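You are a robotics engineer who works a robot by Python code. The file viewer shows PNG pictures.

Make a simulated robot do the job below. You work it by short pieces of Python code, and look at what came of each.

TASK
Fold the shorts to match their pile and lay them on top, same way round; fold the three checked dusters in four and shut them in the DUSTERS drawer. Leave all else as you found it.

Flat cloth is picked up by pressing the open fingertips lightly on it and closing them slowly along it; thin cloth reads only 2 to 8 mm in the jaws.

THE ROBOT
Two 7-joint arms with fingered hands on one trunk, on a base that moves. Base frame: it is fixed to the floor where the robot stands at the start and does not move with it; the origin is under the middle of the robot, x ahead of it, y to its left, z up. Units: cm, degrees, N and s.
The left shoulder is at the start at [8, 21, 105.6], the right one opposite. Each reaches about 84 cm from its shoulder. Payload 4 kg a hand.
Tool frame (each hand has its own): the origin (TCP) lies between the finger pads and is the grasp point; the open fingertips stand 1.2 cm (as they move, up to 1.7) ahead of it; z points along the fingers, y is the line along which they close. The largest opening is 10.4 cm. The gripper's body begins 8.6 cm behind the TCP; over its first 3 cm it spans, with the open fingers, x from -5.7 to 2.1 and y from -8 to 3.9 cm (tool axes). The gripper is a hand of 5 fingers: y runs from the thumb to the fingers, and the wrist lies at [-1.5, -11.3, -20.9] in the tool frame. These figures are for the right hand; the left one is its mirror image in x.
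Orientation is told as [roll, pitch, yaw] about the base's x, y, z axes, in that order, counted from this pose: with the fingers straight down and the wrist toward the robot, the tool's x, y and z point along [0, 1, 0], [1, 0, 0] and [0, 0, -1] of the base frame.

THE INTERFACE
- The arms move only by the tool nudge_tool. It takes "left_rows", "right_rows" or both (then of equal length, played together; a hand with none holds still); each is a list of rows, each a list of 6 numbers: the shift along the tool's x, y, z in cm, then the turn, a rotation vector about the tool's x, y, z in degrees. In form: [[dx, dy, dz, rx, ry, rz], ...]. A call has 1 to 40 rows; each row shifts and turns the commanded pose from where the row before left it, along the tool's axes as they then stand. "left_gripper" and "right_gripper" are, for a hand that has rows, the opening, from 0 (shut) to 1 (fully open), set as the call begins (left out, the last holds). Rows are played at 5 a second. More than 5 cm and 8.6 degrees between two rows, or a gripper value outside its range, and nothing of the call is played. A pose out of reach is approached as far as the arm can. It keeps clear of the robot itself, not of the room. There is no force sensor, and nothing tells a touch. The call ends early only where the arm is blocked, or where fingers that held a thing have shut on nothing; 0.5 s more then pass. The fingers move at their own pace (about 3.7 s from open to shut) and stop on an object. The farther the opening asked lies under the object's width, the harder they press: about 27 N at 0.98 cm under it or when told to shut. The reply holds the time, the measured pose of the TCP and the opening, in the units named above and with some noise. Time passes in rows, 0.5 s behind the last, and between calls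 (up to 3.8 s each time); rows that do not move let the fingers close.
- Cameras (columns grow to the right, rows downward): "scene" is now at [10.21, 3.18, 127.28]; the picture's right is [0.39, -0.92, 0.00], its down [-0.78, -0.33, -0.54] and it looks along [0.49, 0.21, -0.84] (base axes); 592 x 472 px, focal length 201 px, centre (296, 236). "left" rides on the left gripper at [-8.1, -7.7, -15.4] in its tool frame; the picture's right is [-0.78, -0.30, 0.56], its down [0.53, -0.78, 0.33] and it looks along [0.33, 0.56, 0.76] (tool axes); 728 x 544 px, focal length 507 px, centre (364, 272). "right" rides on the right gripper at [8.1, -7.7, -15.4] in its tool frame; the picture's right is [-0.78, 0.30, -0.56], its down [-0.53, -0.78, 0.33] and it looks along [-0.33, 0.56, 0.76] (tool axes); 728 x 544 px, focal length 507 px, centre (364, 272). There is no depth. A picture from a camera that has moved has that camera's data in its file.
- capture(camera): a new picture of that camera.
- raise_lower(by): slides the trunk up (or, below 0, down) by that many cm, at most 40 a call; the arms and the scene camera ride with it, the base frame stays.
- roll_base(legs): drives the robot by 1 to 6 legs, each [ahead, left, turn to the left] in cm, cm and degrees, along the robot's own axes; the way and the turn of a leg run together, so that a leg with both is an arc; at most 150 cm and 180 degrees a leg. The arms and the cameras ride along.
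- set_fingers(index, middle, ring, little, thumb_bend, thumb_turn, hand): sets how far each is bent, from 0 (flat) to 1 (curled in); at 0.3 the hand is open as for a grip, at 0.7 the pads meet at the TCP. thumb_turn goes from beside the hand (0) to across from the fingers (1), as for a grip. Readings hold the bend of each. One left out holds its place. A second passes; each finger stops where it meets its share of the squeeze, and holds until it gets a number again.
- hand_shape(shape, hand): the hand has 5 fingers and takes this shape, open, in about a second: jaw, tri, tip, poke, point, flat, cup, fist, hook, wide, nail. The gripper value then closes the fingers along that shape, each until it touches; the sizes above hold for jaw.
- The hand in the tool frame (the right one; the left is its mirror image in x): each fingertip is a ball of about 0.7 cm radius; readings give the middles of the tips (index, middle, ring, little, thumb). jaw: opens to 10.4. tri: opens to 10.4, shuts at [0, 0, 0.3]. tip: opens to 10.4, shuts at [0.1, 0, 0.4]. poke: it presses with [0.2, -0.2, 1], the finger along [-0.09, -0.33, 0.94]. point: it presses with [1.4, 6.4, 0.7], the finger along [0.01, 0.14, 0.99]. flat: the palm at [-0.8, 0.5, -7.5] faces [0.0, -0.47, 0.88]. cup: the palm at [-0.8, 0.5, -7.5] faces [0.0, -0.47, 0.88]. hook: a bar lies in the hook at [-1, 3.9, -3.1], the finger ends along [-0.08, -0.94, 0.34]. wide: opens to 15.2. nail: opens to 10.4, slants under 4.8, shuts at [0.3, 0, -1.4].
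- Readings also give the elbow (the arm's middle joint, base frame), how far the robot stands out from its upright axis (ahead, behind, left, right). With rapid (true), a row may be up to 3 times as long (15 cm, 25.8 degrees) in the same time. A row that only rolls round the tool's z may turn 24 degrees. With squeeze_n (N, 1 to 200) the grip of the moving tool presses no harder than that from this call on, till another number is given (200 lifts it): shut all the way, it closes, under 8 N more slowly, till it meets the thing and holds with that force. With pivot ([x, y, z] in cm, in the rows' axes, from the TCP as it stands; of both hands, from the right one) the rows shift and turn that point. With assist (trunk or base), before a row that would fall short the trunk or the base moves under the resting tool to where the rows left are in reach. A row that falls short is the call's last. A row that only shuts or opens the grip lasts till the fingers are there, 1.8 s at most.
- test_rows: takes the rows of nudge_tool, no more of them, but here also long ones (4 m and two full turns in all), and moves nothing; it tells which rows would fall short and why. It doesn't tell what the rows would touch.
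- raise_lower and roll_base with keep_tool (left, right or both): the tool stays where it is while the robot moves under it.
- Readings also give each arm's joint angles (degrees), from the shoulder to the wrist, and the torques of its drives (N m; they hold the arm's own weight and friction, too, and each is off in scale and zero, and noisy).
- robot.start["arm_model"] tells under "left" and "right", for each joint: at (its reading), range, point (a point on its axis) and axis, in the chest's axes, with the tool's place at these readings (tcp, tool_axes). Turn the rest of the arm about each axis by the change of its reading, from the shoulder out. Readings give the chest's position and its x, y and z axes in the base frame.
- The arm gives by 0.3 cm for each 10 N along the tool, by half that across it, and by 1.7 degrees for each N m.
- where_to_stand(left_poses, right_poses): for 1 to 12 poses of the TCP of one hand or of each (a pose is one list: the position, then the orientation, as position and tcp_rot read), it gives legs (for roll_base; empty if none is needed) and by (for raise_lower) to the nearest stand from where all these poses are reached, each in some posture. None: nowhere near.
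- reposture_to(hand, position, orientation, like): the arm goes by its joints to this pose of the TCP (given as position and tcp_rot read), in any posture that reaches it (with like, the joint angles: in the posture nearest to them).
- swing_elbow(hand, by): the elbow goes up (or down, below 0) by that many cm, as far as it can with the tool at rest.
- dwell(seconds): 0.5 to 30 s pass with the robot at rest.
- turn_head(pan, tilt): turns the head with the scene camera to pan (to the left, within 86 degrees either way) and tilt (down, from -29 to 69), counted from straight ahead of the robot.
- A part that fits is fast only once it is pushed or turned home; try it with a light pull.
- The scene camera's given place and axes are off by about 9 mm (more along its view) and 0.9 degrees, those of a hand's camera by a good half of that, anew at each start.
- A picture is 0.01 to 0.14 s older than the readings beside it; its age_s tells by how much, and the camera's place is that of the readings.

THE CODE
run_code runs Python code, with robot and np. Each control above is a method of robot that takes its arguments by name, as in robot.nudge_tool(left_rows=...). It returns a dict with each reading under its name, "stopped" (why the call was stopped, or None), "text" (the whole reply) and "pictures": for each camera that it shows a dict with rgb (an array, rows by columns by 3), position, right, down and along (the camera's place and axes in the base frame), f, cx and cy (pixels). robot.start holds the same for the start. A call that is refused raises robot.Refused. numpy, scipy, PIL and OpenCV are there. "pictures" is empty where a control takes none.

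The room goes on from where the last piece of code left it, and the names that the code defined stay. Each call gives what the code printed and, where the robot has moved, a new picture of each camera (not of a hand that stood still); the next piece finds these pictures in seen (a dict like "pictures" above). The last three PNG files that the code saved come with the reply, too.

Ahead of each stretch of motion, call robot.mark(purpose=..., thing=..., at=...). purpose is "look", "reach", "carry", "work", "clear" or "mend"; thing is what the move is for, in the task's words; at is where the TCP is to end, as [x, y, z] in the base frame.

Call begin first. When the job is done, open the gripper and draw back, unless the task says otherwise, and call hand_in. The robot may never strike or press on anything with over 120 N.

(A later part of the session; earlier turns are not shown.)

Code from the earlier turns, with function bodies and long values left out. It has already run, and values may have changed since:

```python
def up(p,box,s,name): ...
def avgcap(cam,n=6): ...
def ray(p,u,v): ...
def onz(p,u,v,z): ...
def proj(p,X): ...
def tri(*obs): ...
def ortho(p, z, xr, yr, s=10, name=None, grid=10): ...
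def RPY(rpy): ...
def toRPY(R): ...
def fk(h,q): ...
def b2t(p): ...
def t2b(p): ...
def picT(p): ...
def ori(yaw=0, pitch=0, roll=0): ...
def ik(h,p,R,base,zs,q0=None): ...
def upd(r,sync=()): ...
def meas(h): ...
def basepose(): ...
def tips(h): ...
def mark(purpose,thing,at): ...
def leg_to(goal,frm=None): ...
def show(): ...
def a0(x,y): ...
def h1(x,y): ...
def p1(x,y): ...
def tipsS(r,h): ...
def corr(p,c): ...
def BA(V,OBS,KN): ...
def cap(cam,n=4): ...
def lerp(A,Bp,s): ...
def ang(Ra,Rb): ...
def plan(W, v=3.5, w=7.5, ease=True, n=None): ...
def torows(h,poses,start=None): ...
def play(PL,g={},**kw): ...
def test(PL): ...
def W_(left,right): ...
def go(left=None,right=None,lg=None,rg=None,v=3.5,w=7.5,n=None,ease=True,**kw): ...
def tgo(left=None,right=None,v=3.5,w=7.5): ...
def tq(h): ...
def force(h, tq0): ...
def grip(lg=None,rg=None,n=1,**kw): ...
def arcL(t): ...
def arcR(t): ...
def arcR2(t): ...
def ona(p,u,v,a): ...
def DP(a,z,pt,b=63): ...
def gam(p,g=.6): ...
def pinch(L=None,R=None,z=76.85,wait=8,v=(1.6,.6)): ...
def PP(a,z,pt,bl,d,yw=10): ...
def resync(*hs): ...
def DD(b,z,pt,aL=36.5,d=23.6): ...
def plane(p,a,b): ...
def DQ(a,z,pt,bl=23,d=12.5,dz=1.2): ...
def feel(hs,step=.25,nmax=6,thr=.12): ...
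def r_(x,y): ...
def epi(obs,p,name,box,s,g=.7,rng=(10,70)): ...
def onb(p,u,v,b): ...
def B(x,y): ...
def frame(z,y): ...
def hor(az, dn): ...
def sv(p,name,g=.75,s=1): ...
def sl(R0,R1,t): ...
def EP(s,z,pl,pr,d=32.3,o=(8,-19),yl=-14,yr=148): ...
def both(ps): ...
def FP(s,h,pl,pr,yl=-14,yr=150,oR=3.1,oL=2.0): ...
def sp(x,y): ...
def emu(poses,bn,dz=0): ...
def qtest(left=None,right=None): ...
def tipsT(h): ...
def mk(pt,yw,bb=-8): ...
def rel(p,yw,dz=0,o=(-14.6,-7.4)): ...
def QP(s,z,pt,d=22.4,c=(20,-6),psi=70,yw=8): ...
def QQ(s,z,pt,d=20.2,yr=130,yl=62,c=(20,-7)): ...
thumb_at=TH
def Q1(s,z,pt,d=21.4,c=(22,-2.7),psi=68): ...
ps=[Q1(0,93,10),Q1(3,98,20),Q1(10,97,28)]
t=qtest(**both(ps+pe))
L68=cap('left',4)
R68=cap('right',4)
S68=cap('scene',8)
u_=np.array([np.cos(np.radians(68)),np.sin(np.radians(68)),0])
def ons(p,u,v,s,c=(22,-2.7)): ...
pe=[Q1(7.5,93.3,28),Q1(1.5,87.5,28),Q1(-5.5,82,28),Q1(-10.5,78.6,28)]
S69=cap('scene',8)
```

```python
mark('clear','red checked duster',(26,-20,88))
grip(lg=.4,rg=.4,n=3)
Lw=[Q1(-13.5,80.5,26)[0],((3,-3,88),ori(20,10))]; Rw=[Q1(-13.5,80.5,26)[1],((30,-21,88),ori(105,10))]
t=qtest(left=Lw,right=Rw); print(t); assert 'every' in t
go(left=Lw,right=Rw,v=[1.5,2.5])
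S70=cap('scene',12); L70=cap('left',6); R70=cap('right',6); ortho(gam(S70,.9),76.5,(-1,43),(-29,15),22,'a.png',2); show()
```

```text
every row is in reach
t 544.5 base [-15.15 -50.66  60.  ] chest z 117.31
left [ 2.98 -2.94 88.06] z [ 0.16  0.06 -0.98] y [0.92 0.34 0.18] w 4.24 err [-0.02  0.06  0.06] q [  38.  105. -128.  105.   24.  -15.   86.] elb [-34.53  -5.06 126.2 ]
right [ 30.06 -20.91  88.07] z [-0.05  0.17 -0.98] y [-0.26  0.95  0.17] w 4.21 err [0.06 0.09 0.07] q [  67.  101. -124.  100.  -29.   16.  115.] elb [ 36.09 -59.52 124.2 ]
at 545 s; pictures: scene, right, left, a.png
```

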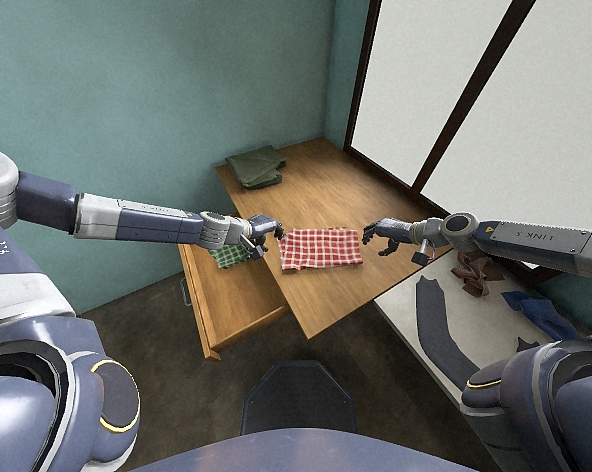

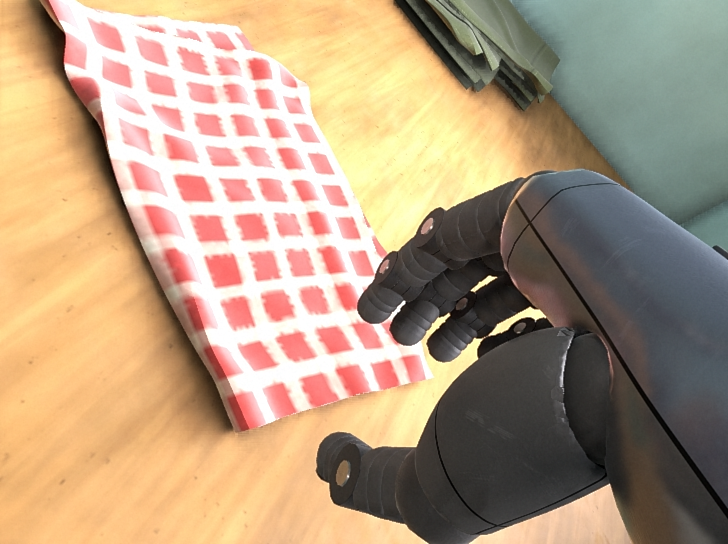

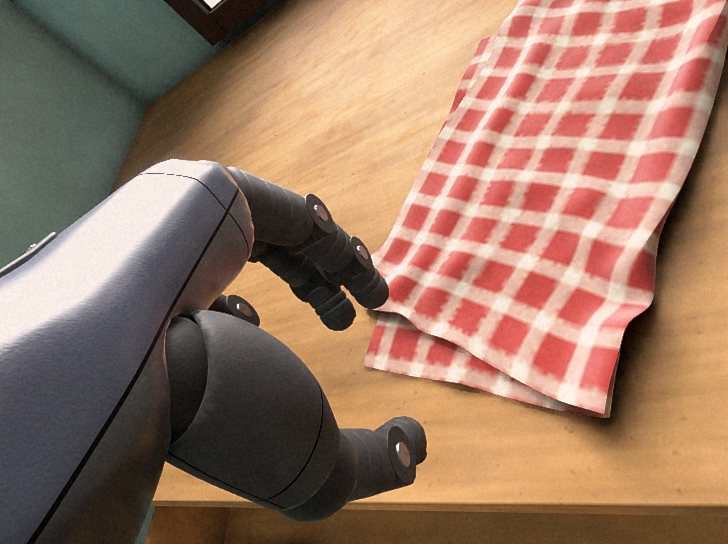

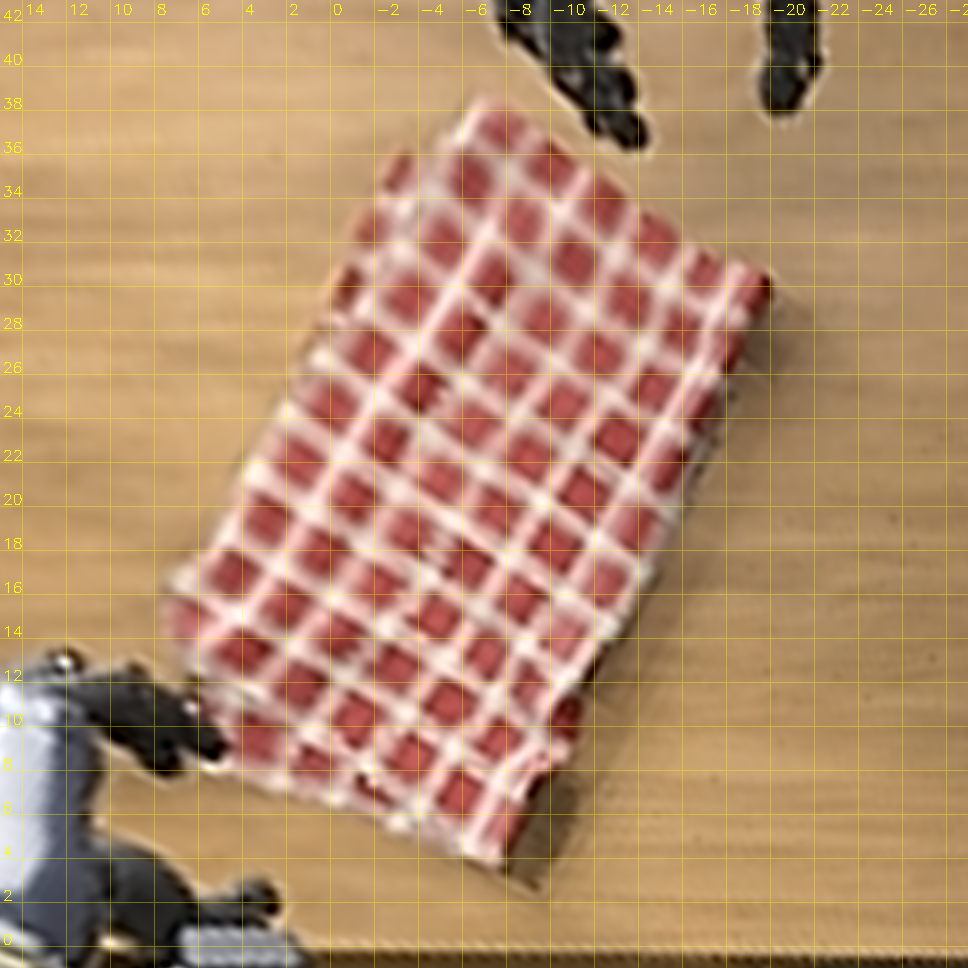

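```python
up(gam(R70,1.5),(180,0,380,180),5,'a.png'); up(gam(L70,1),(340,200,520,400),4.5,'b.png')
print('lower L',onz(L70,365,366,76.2),'lower R',onz(L70,482,39,76.2),'top R',onz(R70,431,377,76.4),'hinge R',onz(R70,235,431,77.3),'hinge L',onz(L70,609,417,77.3))
ortho(gam(L70,1),76.5,(2,40),(-22,12),25,'c.png',2)
```

```text
lower L [ 8.42  6.71 76.2 ] lower R [36.58 -3.05 76.2 ] top R [38.93 -6.82 76.4 ] hinge R [ 29.45 -20.29  77.3 ] hinge L [ 3.17 -8.44 77.3 ]
at 545 s; pictures: a.png, b.png, c.png
```

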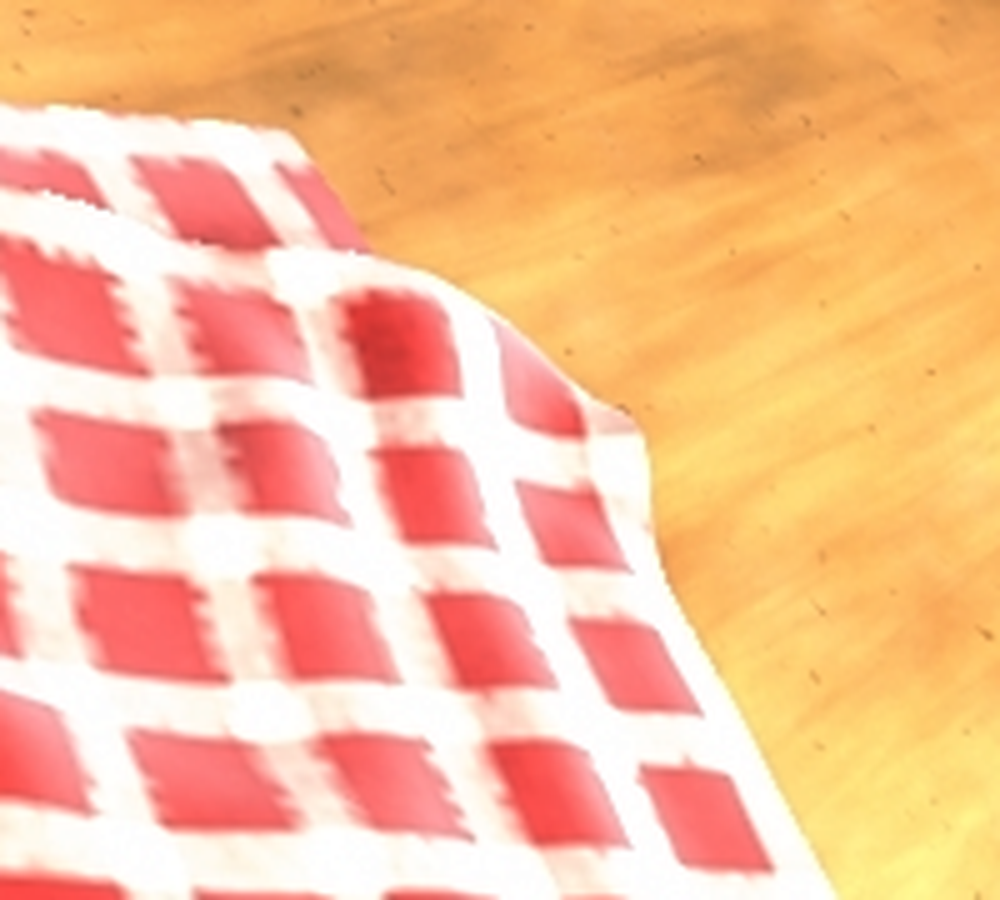

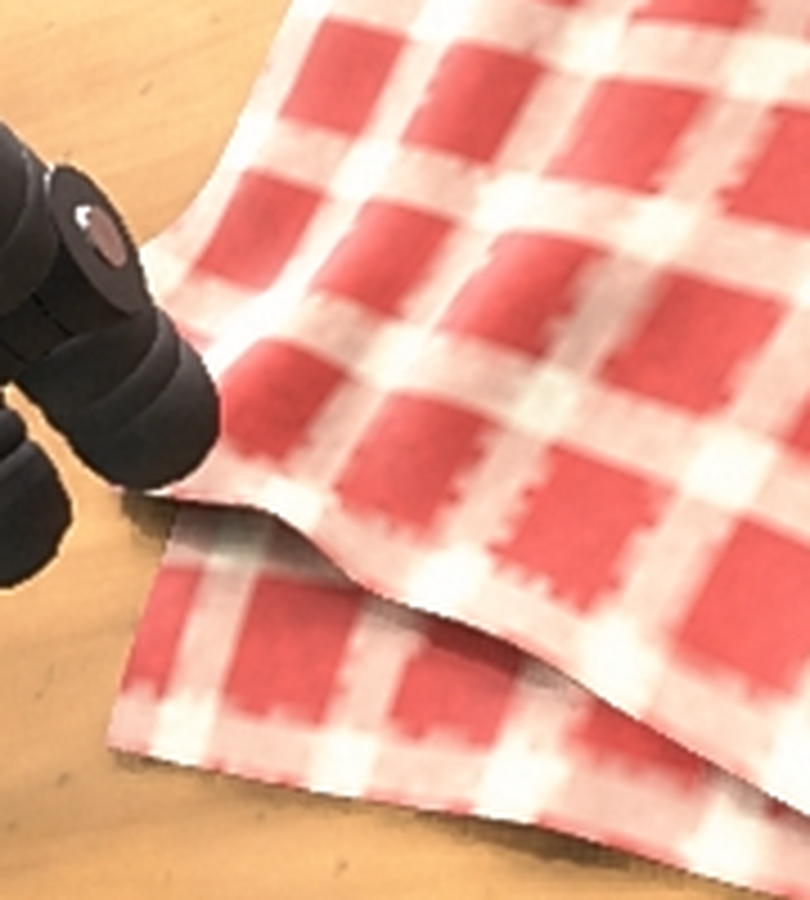

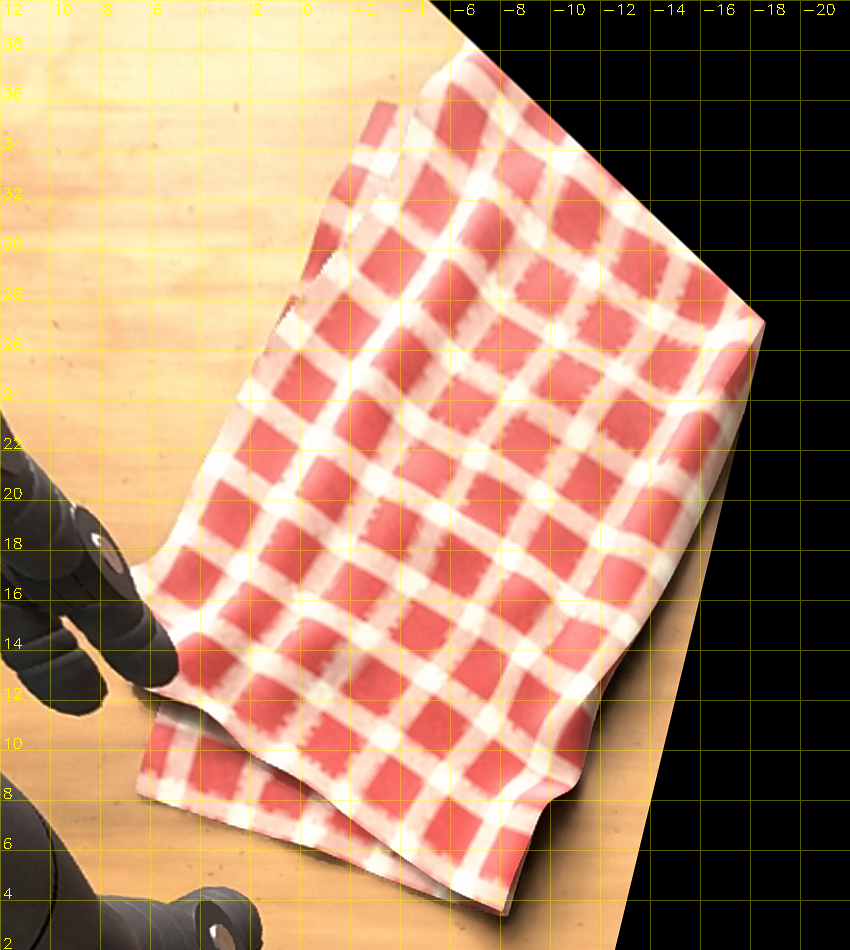

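```python
print(tri((L70,404.4,314.4),(R70,238,52.4)), tri((L70,439,333),(R70,211,47)))
print([onz(R70,274,60,z).round(1) for z in (77,77.5,78)])
RL=ori(-33,45); RP=ori(70,10)
Lw=[((6,8,83),RL),((9,6.4,79.2),RL),((13.3,3.6,79.2),RL),((11,3.6,83),RL),((7,2,80),ori(-22,45))]
Rw=[thumb_at((34,-6,82),RP,2.8)]+[thumb_at((34.7,-3.3,76.8),RP,2.8)]*4
print(qtest(left=Lw,right=Rw))
```

```text
(array([11.2 ,  3.19, 77.05]), [0.1, 0.1]) (array([ 9.78,  1.13, 76.66]), [0.43, 0.43])
[array([12.9,  6.5, 77. ]), array([13.1,  5.7, 77.5]), array([13.4,  4.9, 78. ])]
left hand would fall short: row 8, 9 (row 8: joint 4 at its end (1 is at the shoulder); short by 1.3 cm and 6.0 degrees; another posture of the arm reaches the last pose; with assist the robot looks for a place from which the rows are in reach)
at 545 s; pictures: scene
```

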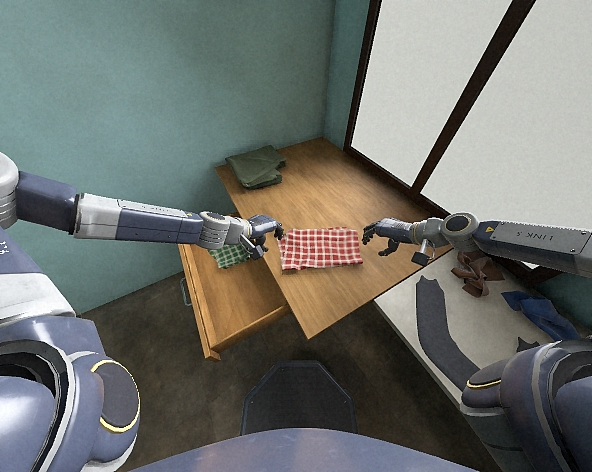

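```python
RL=ori(57,-7); CD=np.array([14.7,4.6])
Lw=[((11,3,84),ori(45,0)),((*CD,81),RL),((*CD,77.45),RL),((11.5,3,82),RL),((9.2,2.7,78.3),ori(68,-3))]
Rw=[thumb_at((33.5,-8,84),ori(80,10),2.8),thumb_at((34.7,-3.3,80),RP,2.8)]+[thumb_at((34.7,-3.3,76.8),RP,2.8)]*3
t=qtest(left=Lw,right=Rw); print(t); assert 'every' in t
mark('mend','red checked duster',(*CD,77.3))
go(left=Lw[:2],right=Rw[:2],lg=.35,v=3)
L71=cap('left',4); R71=cap('right',4); ortho(gam(L71,1),76.8,(6,26),(-6,12),40,'a.png',2); ortho(gam(R71,1),76.3,(26,44),(-10,4),40,'b.png',2); show()
```

```text
every row is in reach
t 549.6 base [-15.15 -50.66  60.  ] chest z 117.3
left [14.69  4.62 81.01] z [-0.07 -0.1  -0.99] y [ 0.54  0.83 -0.12] w 3.67 err [-0.01  0.02  0.01] q [   5.   88. -122.   57.   76.  -45.   64.] elb [-17.81  -5.29 117.5 ]
right [35.65 -0.64 80.72] z [ 0.05  0.16 -0.99] y [0.34 0.92 0.17] w 4.21 err [ 0.02  0.11 -0.01] q [  12.   39.  -18.   62. -163.   53.  173.] elb [ 19.39 -41.79  92.8 ]
at 550 s; pictures: scene, right, left, a.png, b.png
```

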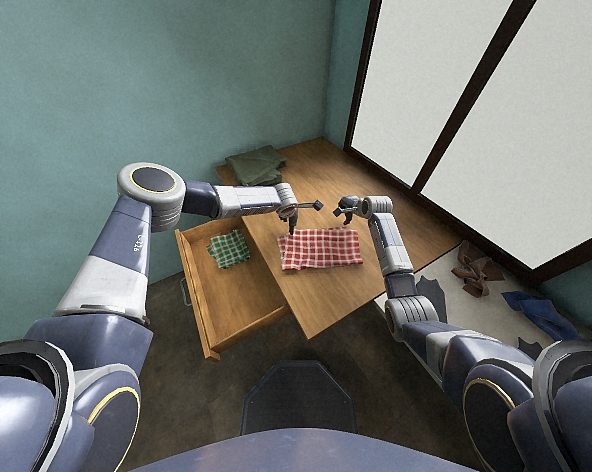

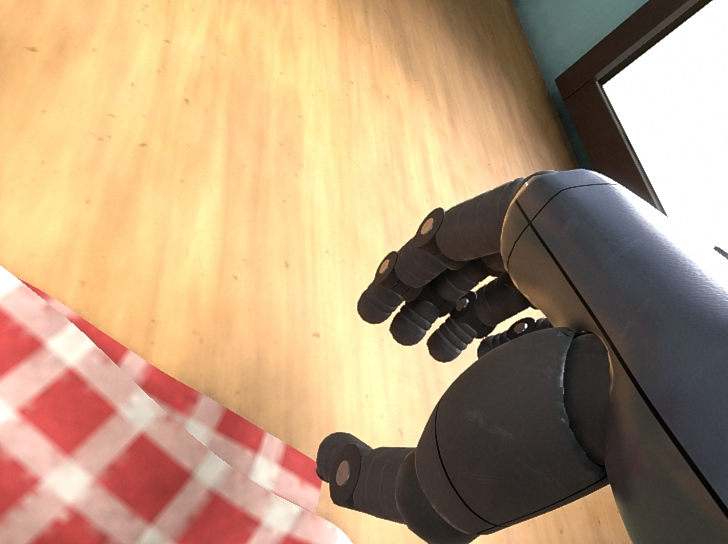

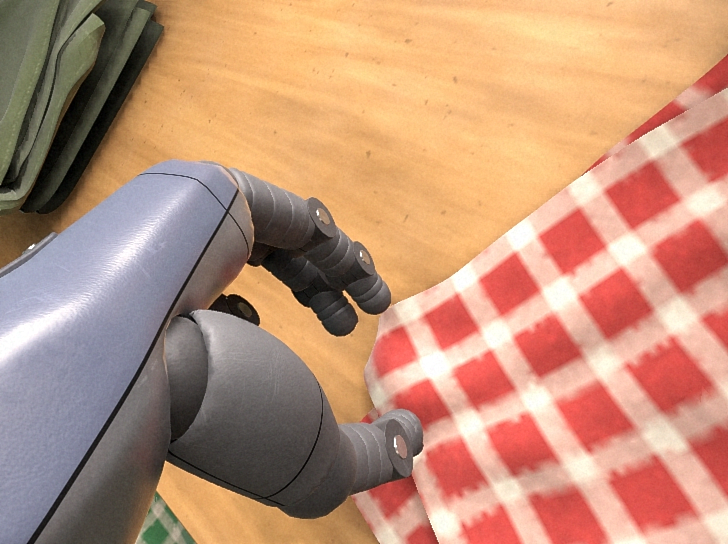

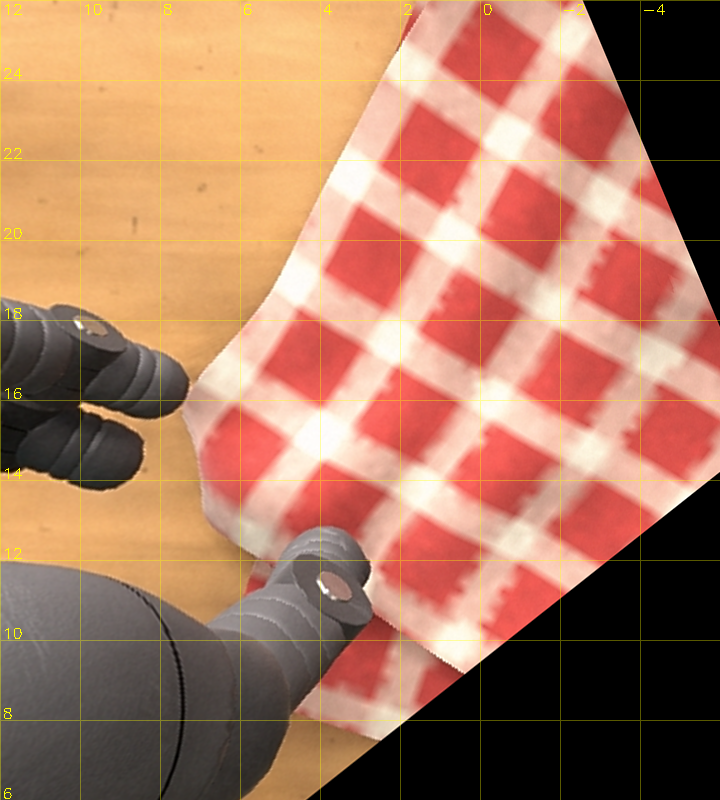

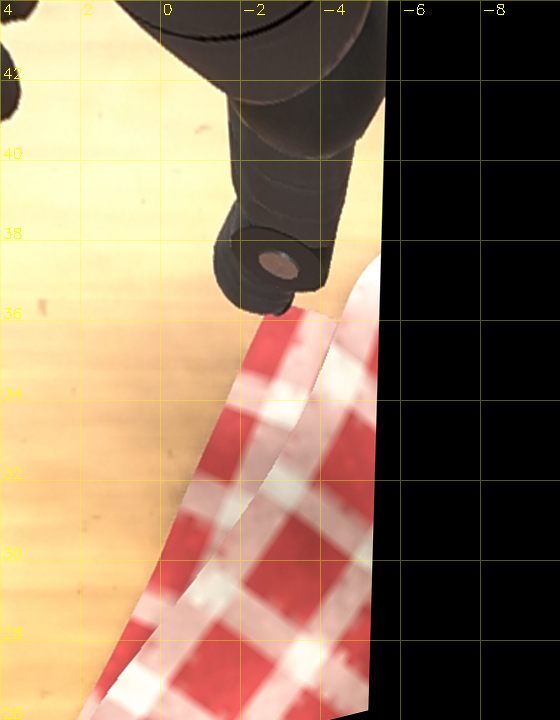

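```python
RL=ori(57,-4); CD=np.array([15.0,4.0])
PRp=thumb_at((34.9,-2.85,76.8),RP,2.8)
T0=pinch(L=((*CD,77.35),RL),R=(tuple(PRp[0]),RP))
print(tips('right')[4])
go(left=[((*CD,77.3),RL),((CD[0]+.15,CD[1]+.25,77.55),RL)],lg=0,n=7,ease=False); grip(lg=0,n=1)
La=cap('left',1); sv(La,'b.png',1)
go(left=[((13,3.3,81),RL)],v=1.2)
S72=cap('scene',8); ortho(gam(S72,.9),76.5,(-1,43),(-29,15),22,'a.png',2); show()
```

```text
left press [-0.85 -0.95  4.48] tips z [76.15 76.18 82.3  82.93 76.65]
right press [-1.51 -4.38  4.97] tips z [77.25 77.2  77.56 78.79 76.38]
[34.91 -2.81 77.08]
t 556.1 base [-15.15 -50.66  60.  ] chest z 117.26
left [12.94  3.29 81.02] z [-0.04 -0.06 -1.  ] y [ 0.54  0.84 -0.07] w 0.0 err [-0.06 -0.01  0.02] q [   8.   91. -124.   67.   67.  -44.   76.] elb [-19.3   -4.81 118.7 ]
right [35.85 -0.13 77.81] z [ 0.06  0.16 -0.99] y [0.34 0.92 0.17] w 4.21 err [0.03 0.17 0.28] q [  11.   39.  -18.   56. -162.   47.  172.] elb [ 19.26 -41.61  92.7 ]
at 556 s; pictures: scene, right, left, b.png, a.png
```

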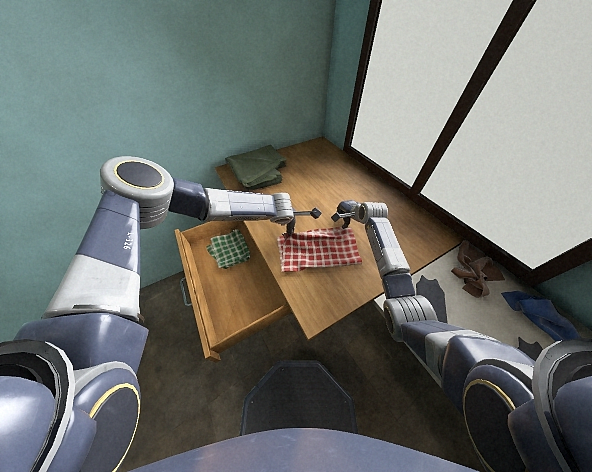

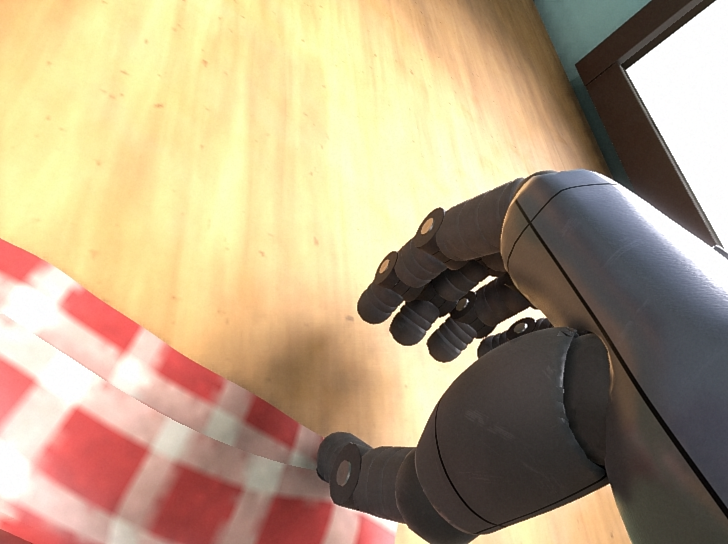

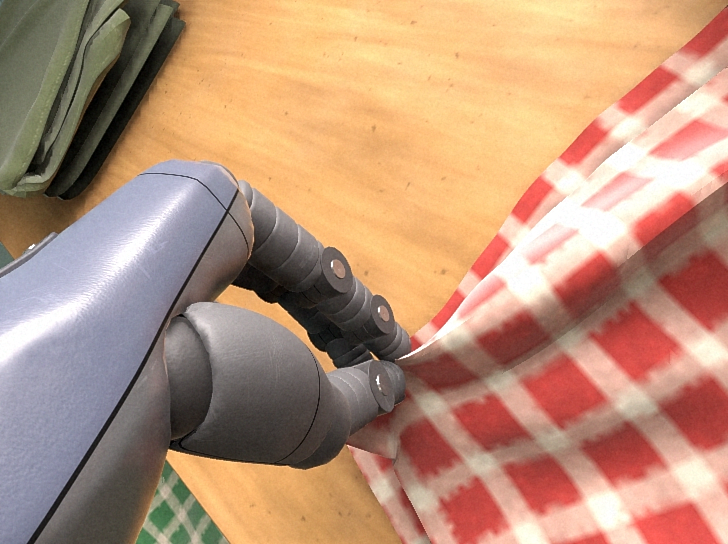

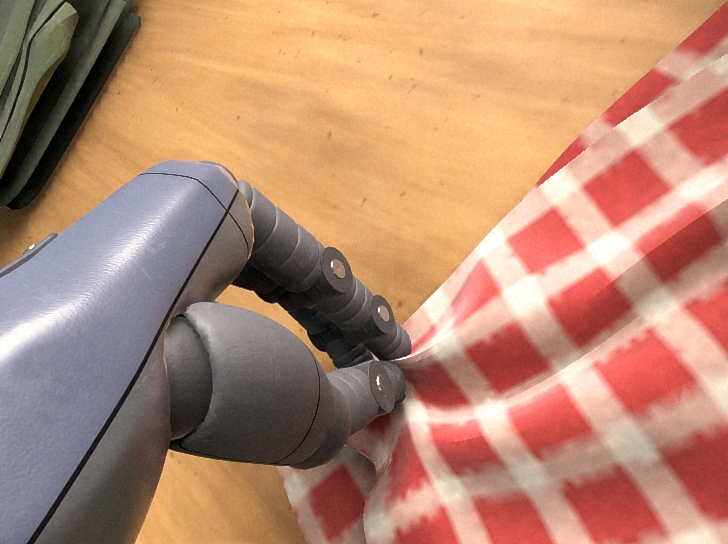

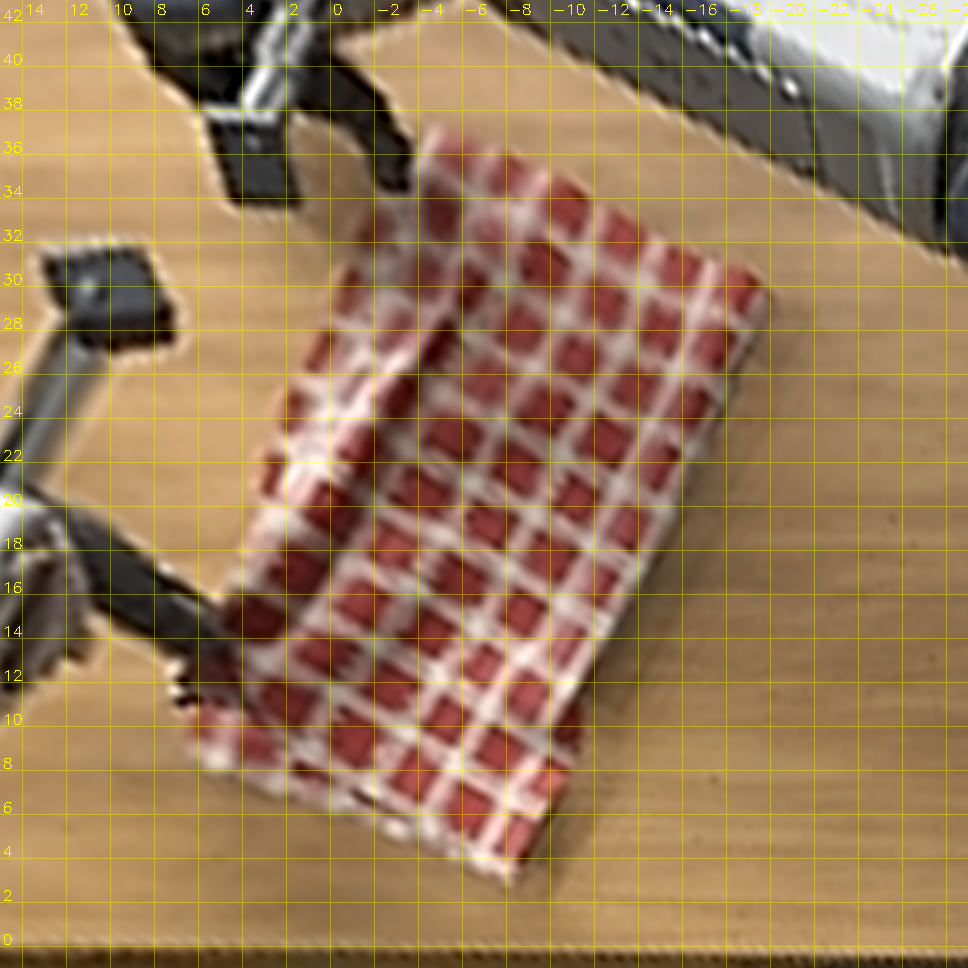

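```python
Lw=[((10.3,1.3,83),ori(64,-3)),((9.5,2.9,78.4),ori(69,-3))]
t=qtest(left=Lw); print(t); assert 'every' in t
go(left=Lw,v=1.2)
S73=cap('scene',8); ortho(gam(S73,.9),76.5,(-1,43),(-29,15),22,'a.png',2); show()
```

```text
every row is in reach
t 558.2 base [-15.15 -50.66  60.  ] chest z 117.38
left [ 9.35  2.87 78.43] z [-0.02 -0.05 -1.  ] y [ 0.35  0.93 -0.05] w 0.0 err [-0.15 -0.03  0.03] q [  11.   87. -124.   72.   56.  -52.   95.] elb [-20.69  -4.31 116.8 ]
right [35.85 -0.12 77.87] z [ 0.06  0.16 -0.99] y [0.34 0.92 0.17] w 4.02 err [0.02 0.18 0.34] q [  11.   39.  -18.   56. -162.   47.  172.] elb [ 19.26 -41.61  92.8 ]
at 558 s; pictures: scene, left, a.png
```

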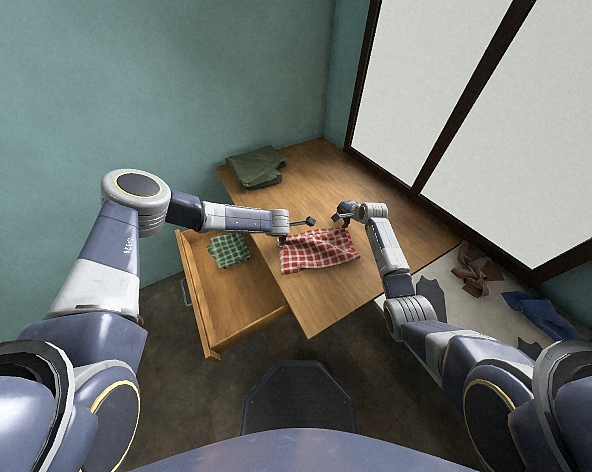

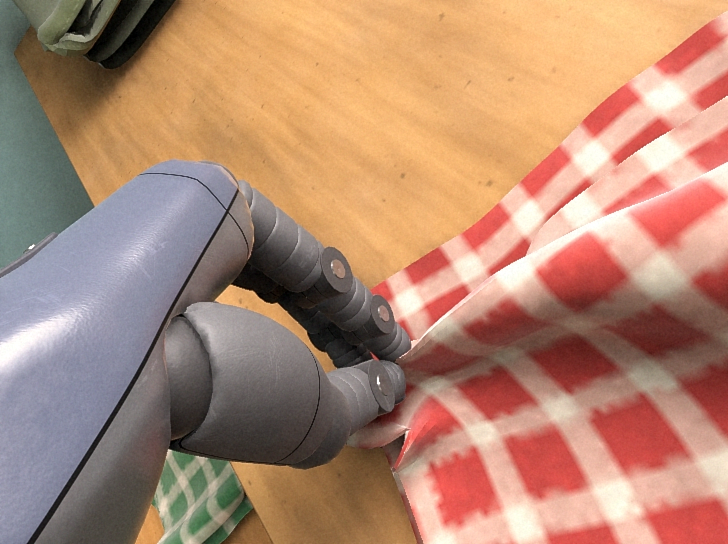

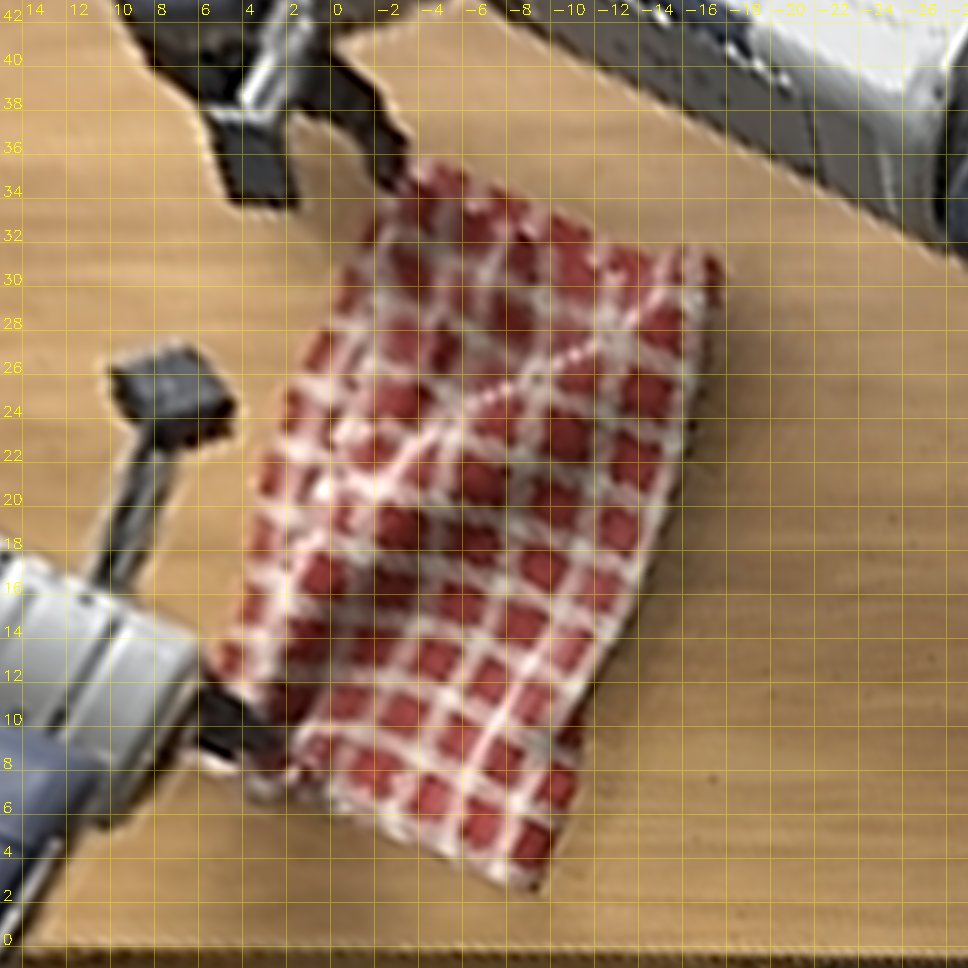

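```python
mark('clear','red checked duster',(10,8,86))
go(left=[((10.3,3.0,78.4),ori(69,-3))],lg=.4,n=6)
Lw=[((10.3,4.5,82),ori(66,0)),((12,9,88),ori(5,8))]; Rw=[((35.8,-0.3,82),RP),((35,-12,88),ori(110,8))]
t=qtest(left=Lw,right=Rw); print(t)
if 'every' not in t:
    Rw[1]=((35,-10,88),ori(70,10)); t=qtest(left=Lw,right=Rw); print(t)
if 'every' in t: go(left=Lw,right=Rw,v=[1.6,2.6])
S74=cap('scene',12); L74=cap('left',4); ortho(gam(S74,.9),76.5,(-1,43),(-29,15),22,'a.png',2); show()
```

```text
every row is in reach
t 563.4 base [-15.15 -50.66  60.  ] chest z 117.44
left [11.92  8.98 87.96] z [ 0.14  0.01 -0.99] y [0.99 0.09 0.14] w 4.32 err [-0.08 -0.02 -0.04] q [ 27.  81. -97.  57. 112. -39. -38.] elb [-29.41  -3.49 112.8 ]
right [ 35.01 -11.91  88.  ] z [-0.05  0.13 -0.99] y [-0.34  0.93  0.14] w 4.16 err [0.01 0.09 0.  ] q [  30.   42.  -18.   73. -129.   88.  126.] elb [ 23.57 -45.41  93.8 ]
at 563 s; pictures: scene, right, left, a.png
```

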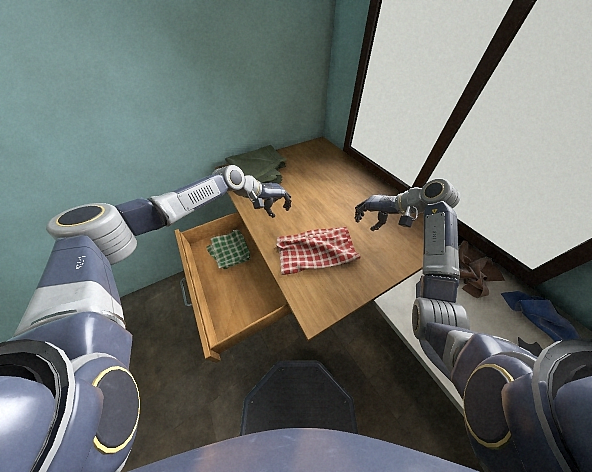

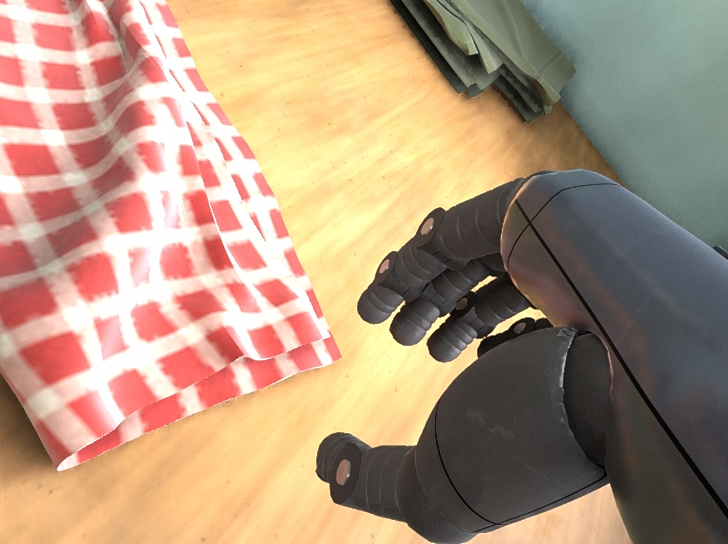

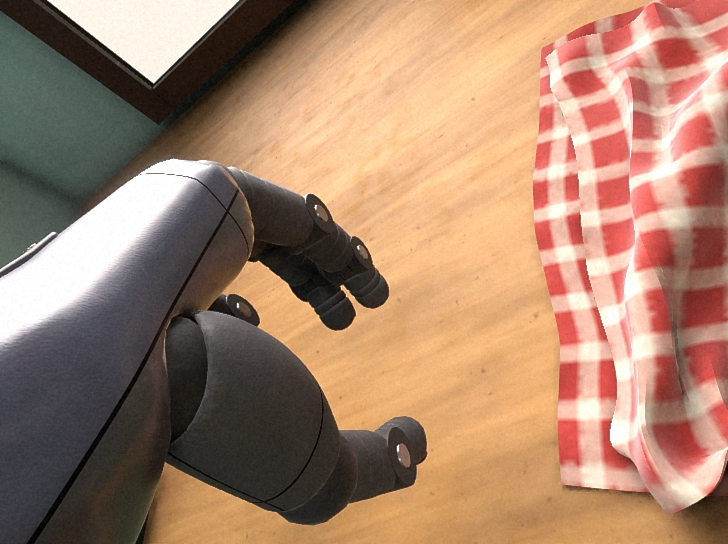

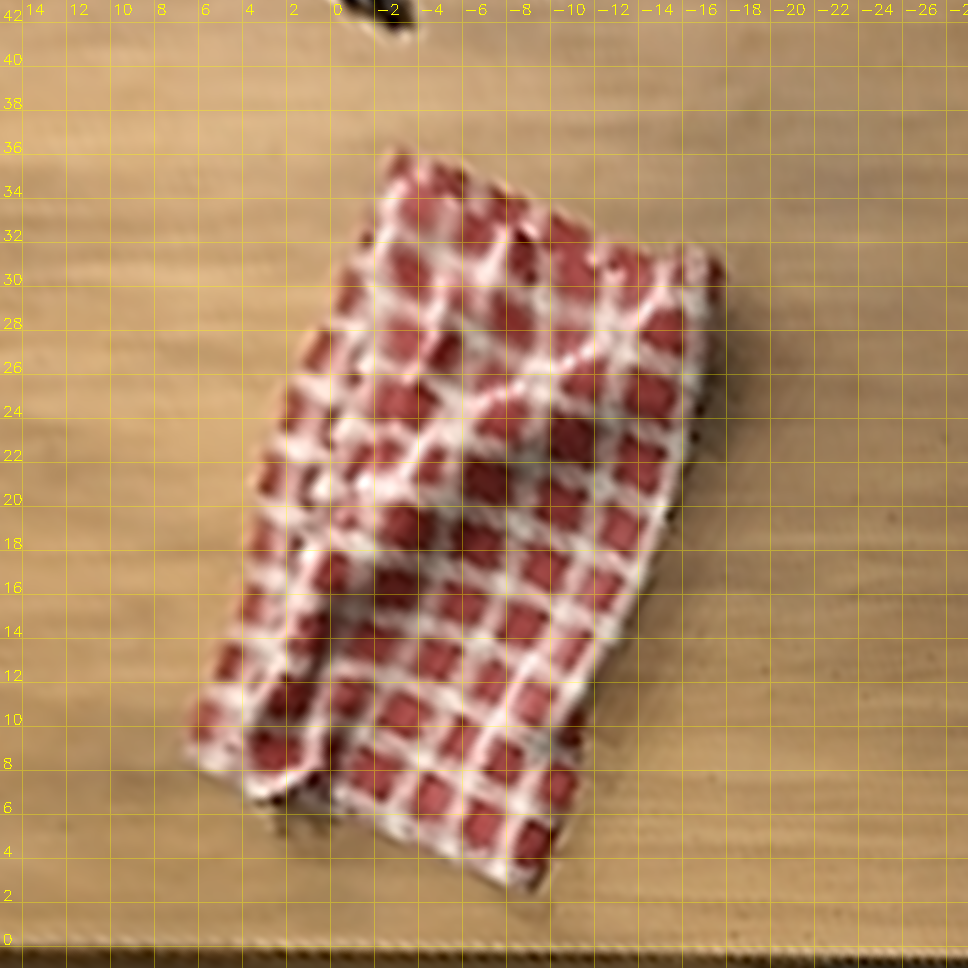

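```python
u2=np.array([np.cos(np.radians(70.6)),np.sin(np.radians(70.6)),0]); H0=np.array([16.6,-13.55,0])
def F2(sl,sr,z,zl=None): return (H0+sl*u2+[0,0,z if zl is None else zl],ori(-19.4,.5)),(H0+sr*u2+[0,0,z],ori(160.6,.5))
for sl,sr in ((13.2,3.3),(13.6,3.0),(14,2.8)):
    print(sl,sr,qtest(**both([F2(sl+3,sr-3,85),F2(sl,sr,77.2),F2(sl,sr,93)])))
def D2(a,z,pt,d=10.3,b=-13): return ((a,b+d,z),ori(0,pt)),((a,b,z),ori(180,-pt))
print(qtest(**both([F2(13.6,3,93),D2(-5,92,0),D2(-20,84,0),D2(-23,79,0),D2(-12,67,0)])))
```

```text
13.2 3.3 every row is in reach
13.6 3.0 every row is in reach
14 2.8 every row is in reach
every row is in reach
at 563 s; pictures: scene
```

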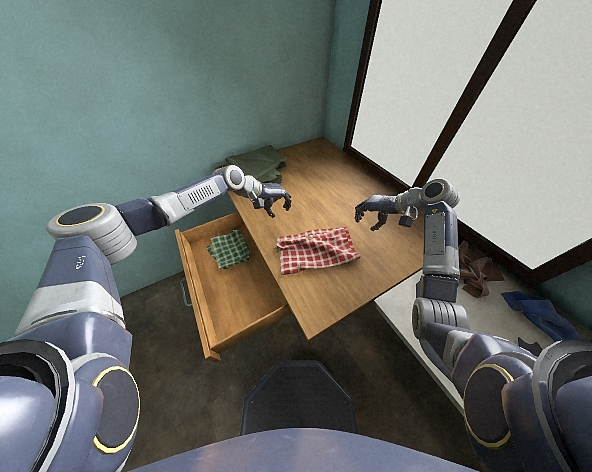

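```python
mark('work','red checked duster',F2(13.4,3.2,77.1)[0][0])
Lw=[F2(8,0,83)[0],F2(6.5,0,78.0)[0],F2(16.5,0,77.9)[0],F2(15,0,80)[0]]
Rw=[((27,-22,88),ori(140,3)),((22,-22,87),ori(155,1)),F2(0,-3,85)[1],F2(0,1,82)[1]]
t=qtest(left=Lw,right=Rw); print(t); assert 'every' in t
go(left=Lw,right=Rw,lg=.66,rg=.66,v=[3,2,1.3,1.5])
S75=cap('scene',8); L75=cap('left',4); R75=cap('right',4); ortho(gam(L75,1),76.5,(2,40),(-22,12),25,'a.png',2); ortho(gam(R75,1.1),76.5,(2,40),(-22,12),25,'b.png',2); show()
```

```text
every row is in reach
t 568.2 base [-15.15 -50.66  60.  ] chest z 117.24
left [21.5   0.65 79.97] z [ 0.01 -0.   -1.  ] y [ 0.94 -0.33  0.01] w 6.7 err [-0.08  0.06 -0.03] q [ -4.  74. -91.  23. 120. -55. -68.] elb [-14.64  -8.25 108.8 ]
right [ 16.95 -12.5   82.08] z [-0.01  0.   -1.  ] y [-0.94  0.33  0.01] w 6.94 err [0.02 0.11 0.08] q [  26.   45.  -49.   71. -110.   93.  106.] elb [ 24.99 -44.09  95.2 ]
at 568 s; pictures: scene, right, left, a.png, b.png
```

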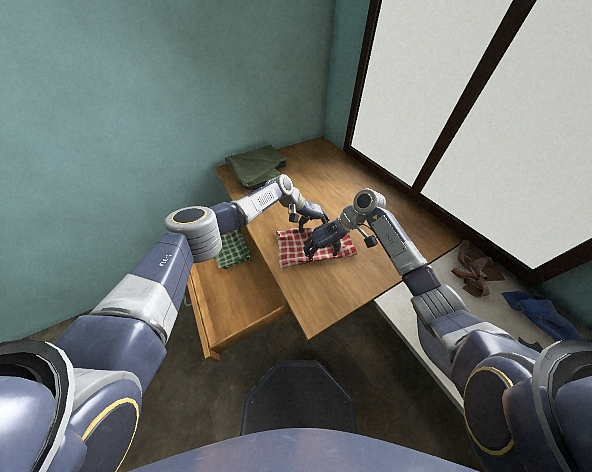

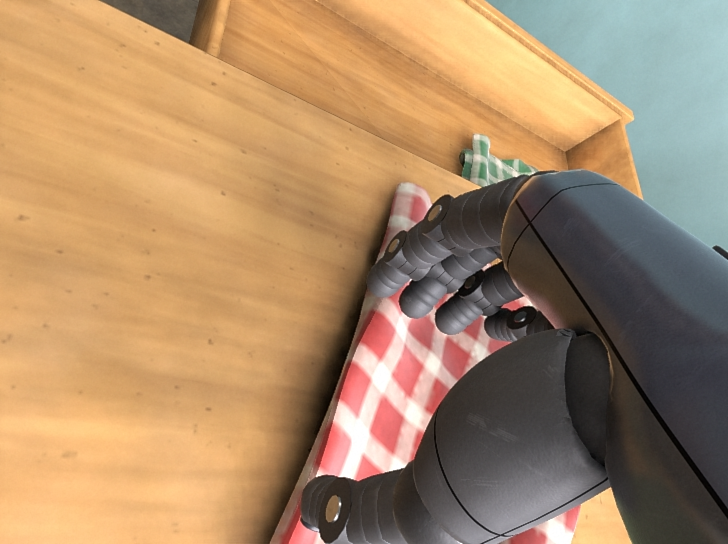

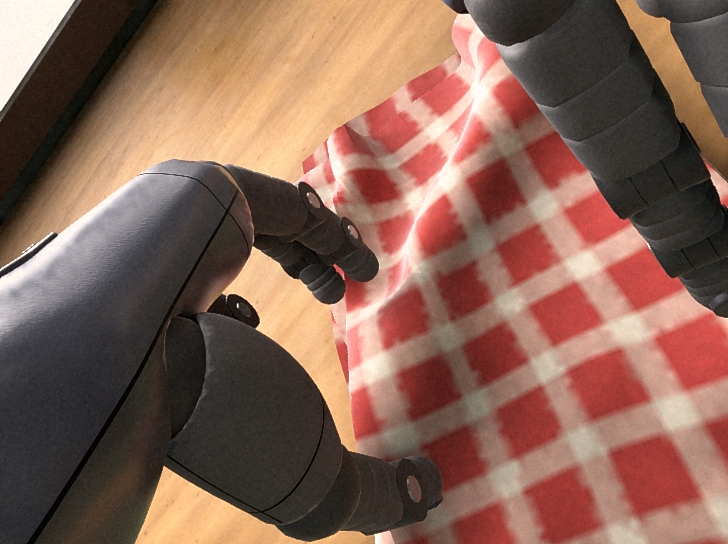

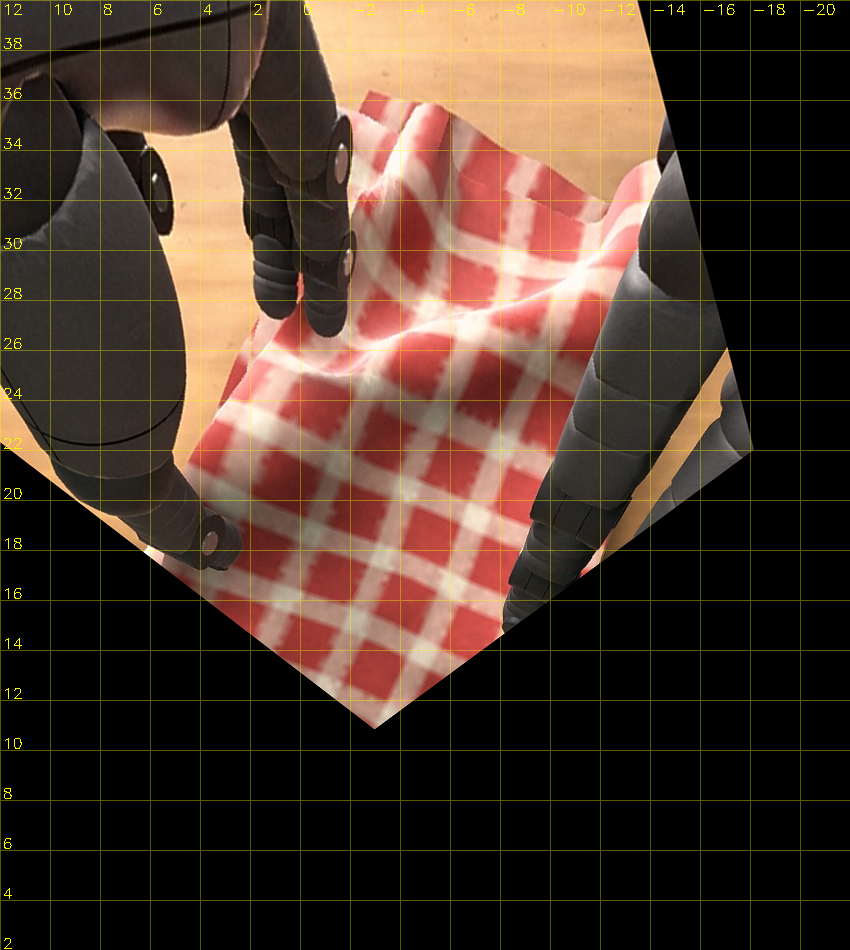

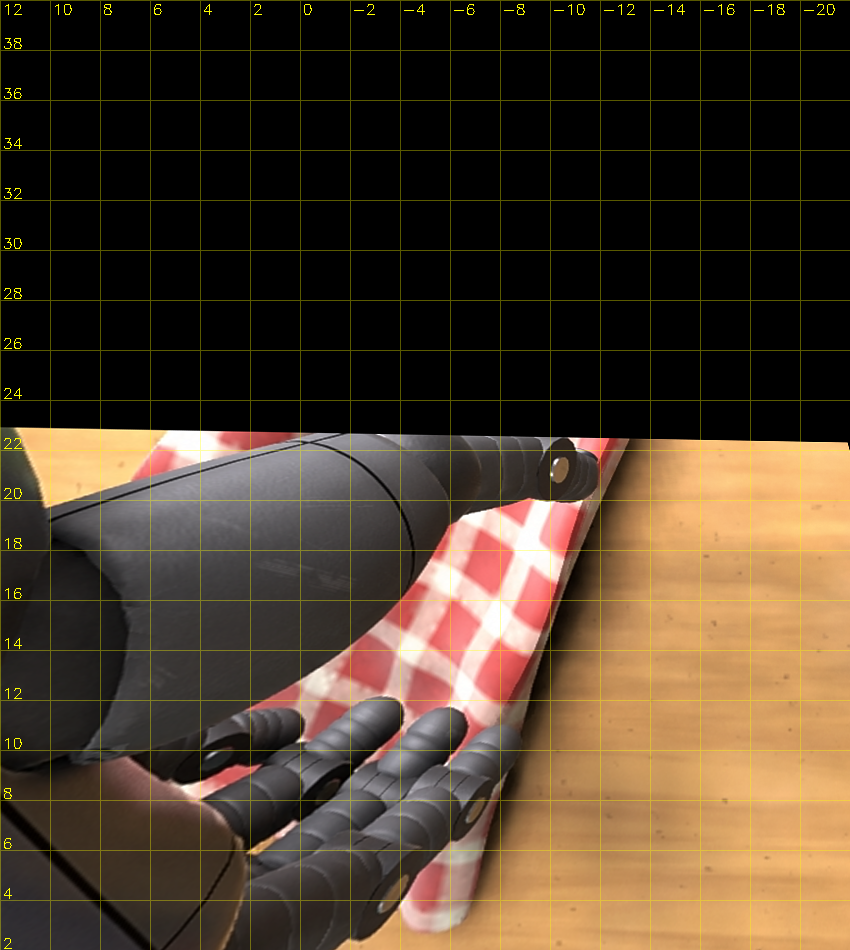

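```python
S75=cap('scene',16); ortho(gam(S75,.9),76.5,(-1,43),(-29,15),22,'a.png',2)
print(onz(R75,403,184,77.3),onz(R75,283,520,77.3),onz(R75,352,335,77.3))
```

```text
[ 3.82 -6.89 77.3 ] [ 21.64 -13.05  77.3 ] [ 13.75 -10.17  77.3 ]
at 568 s; pictures: a.png
```

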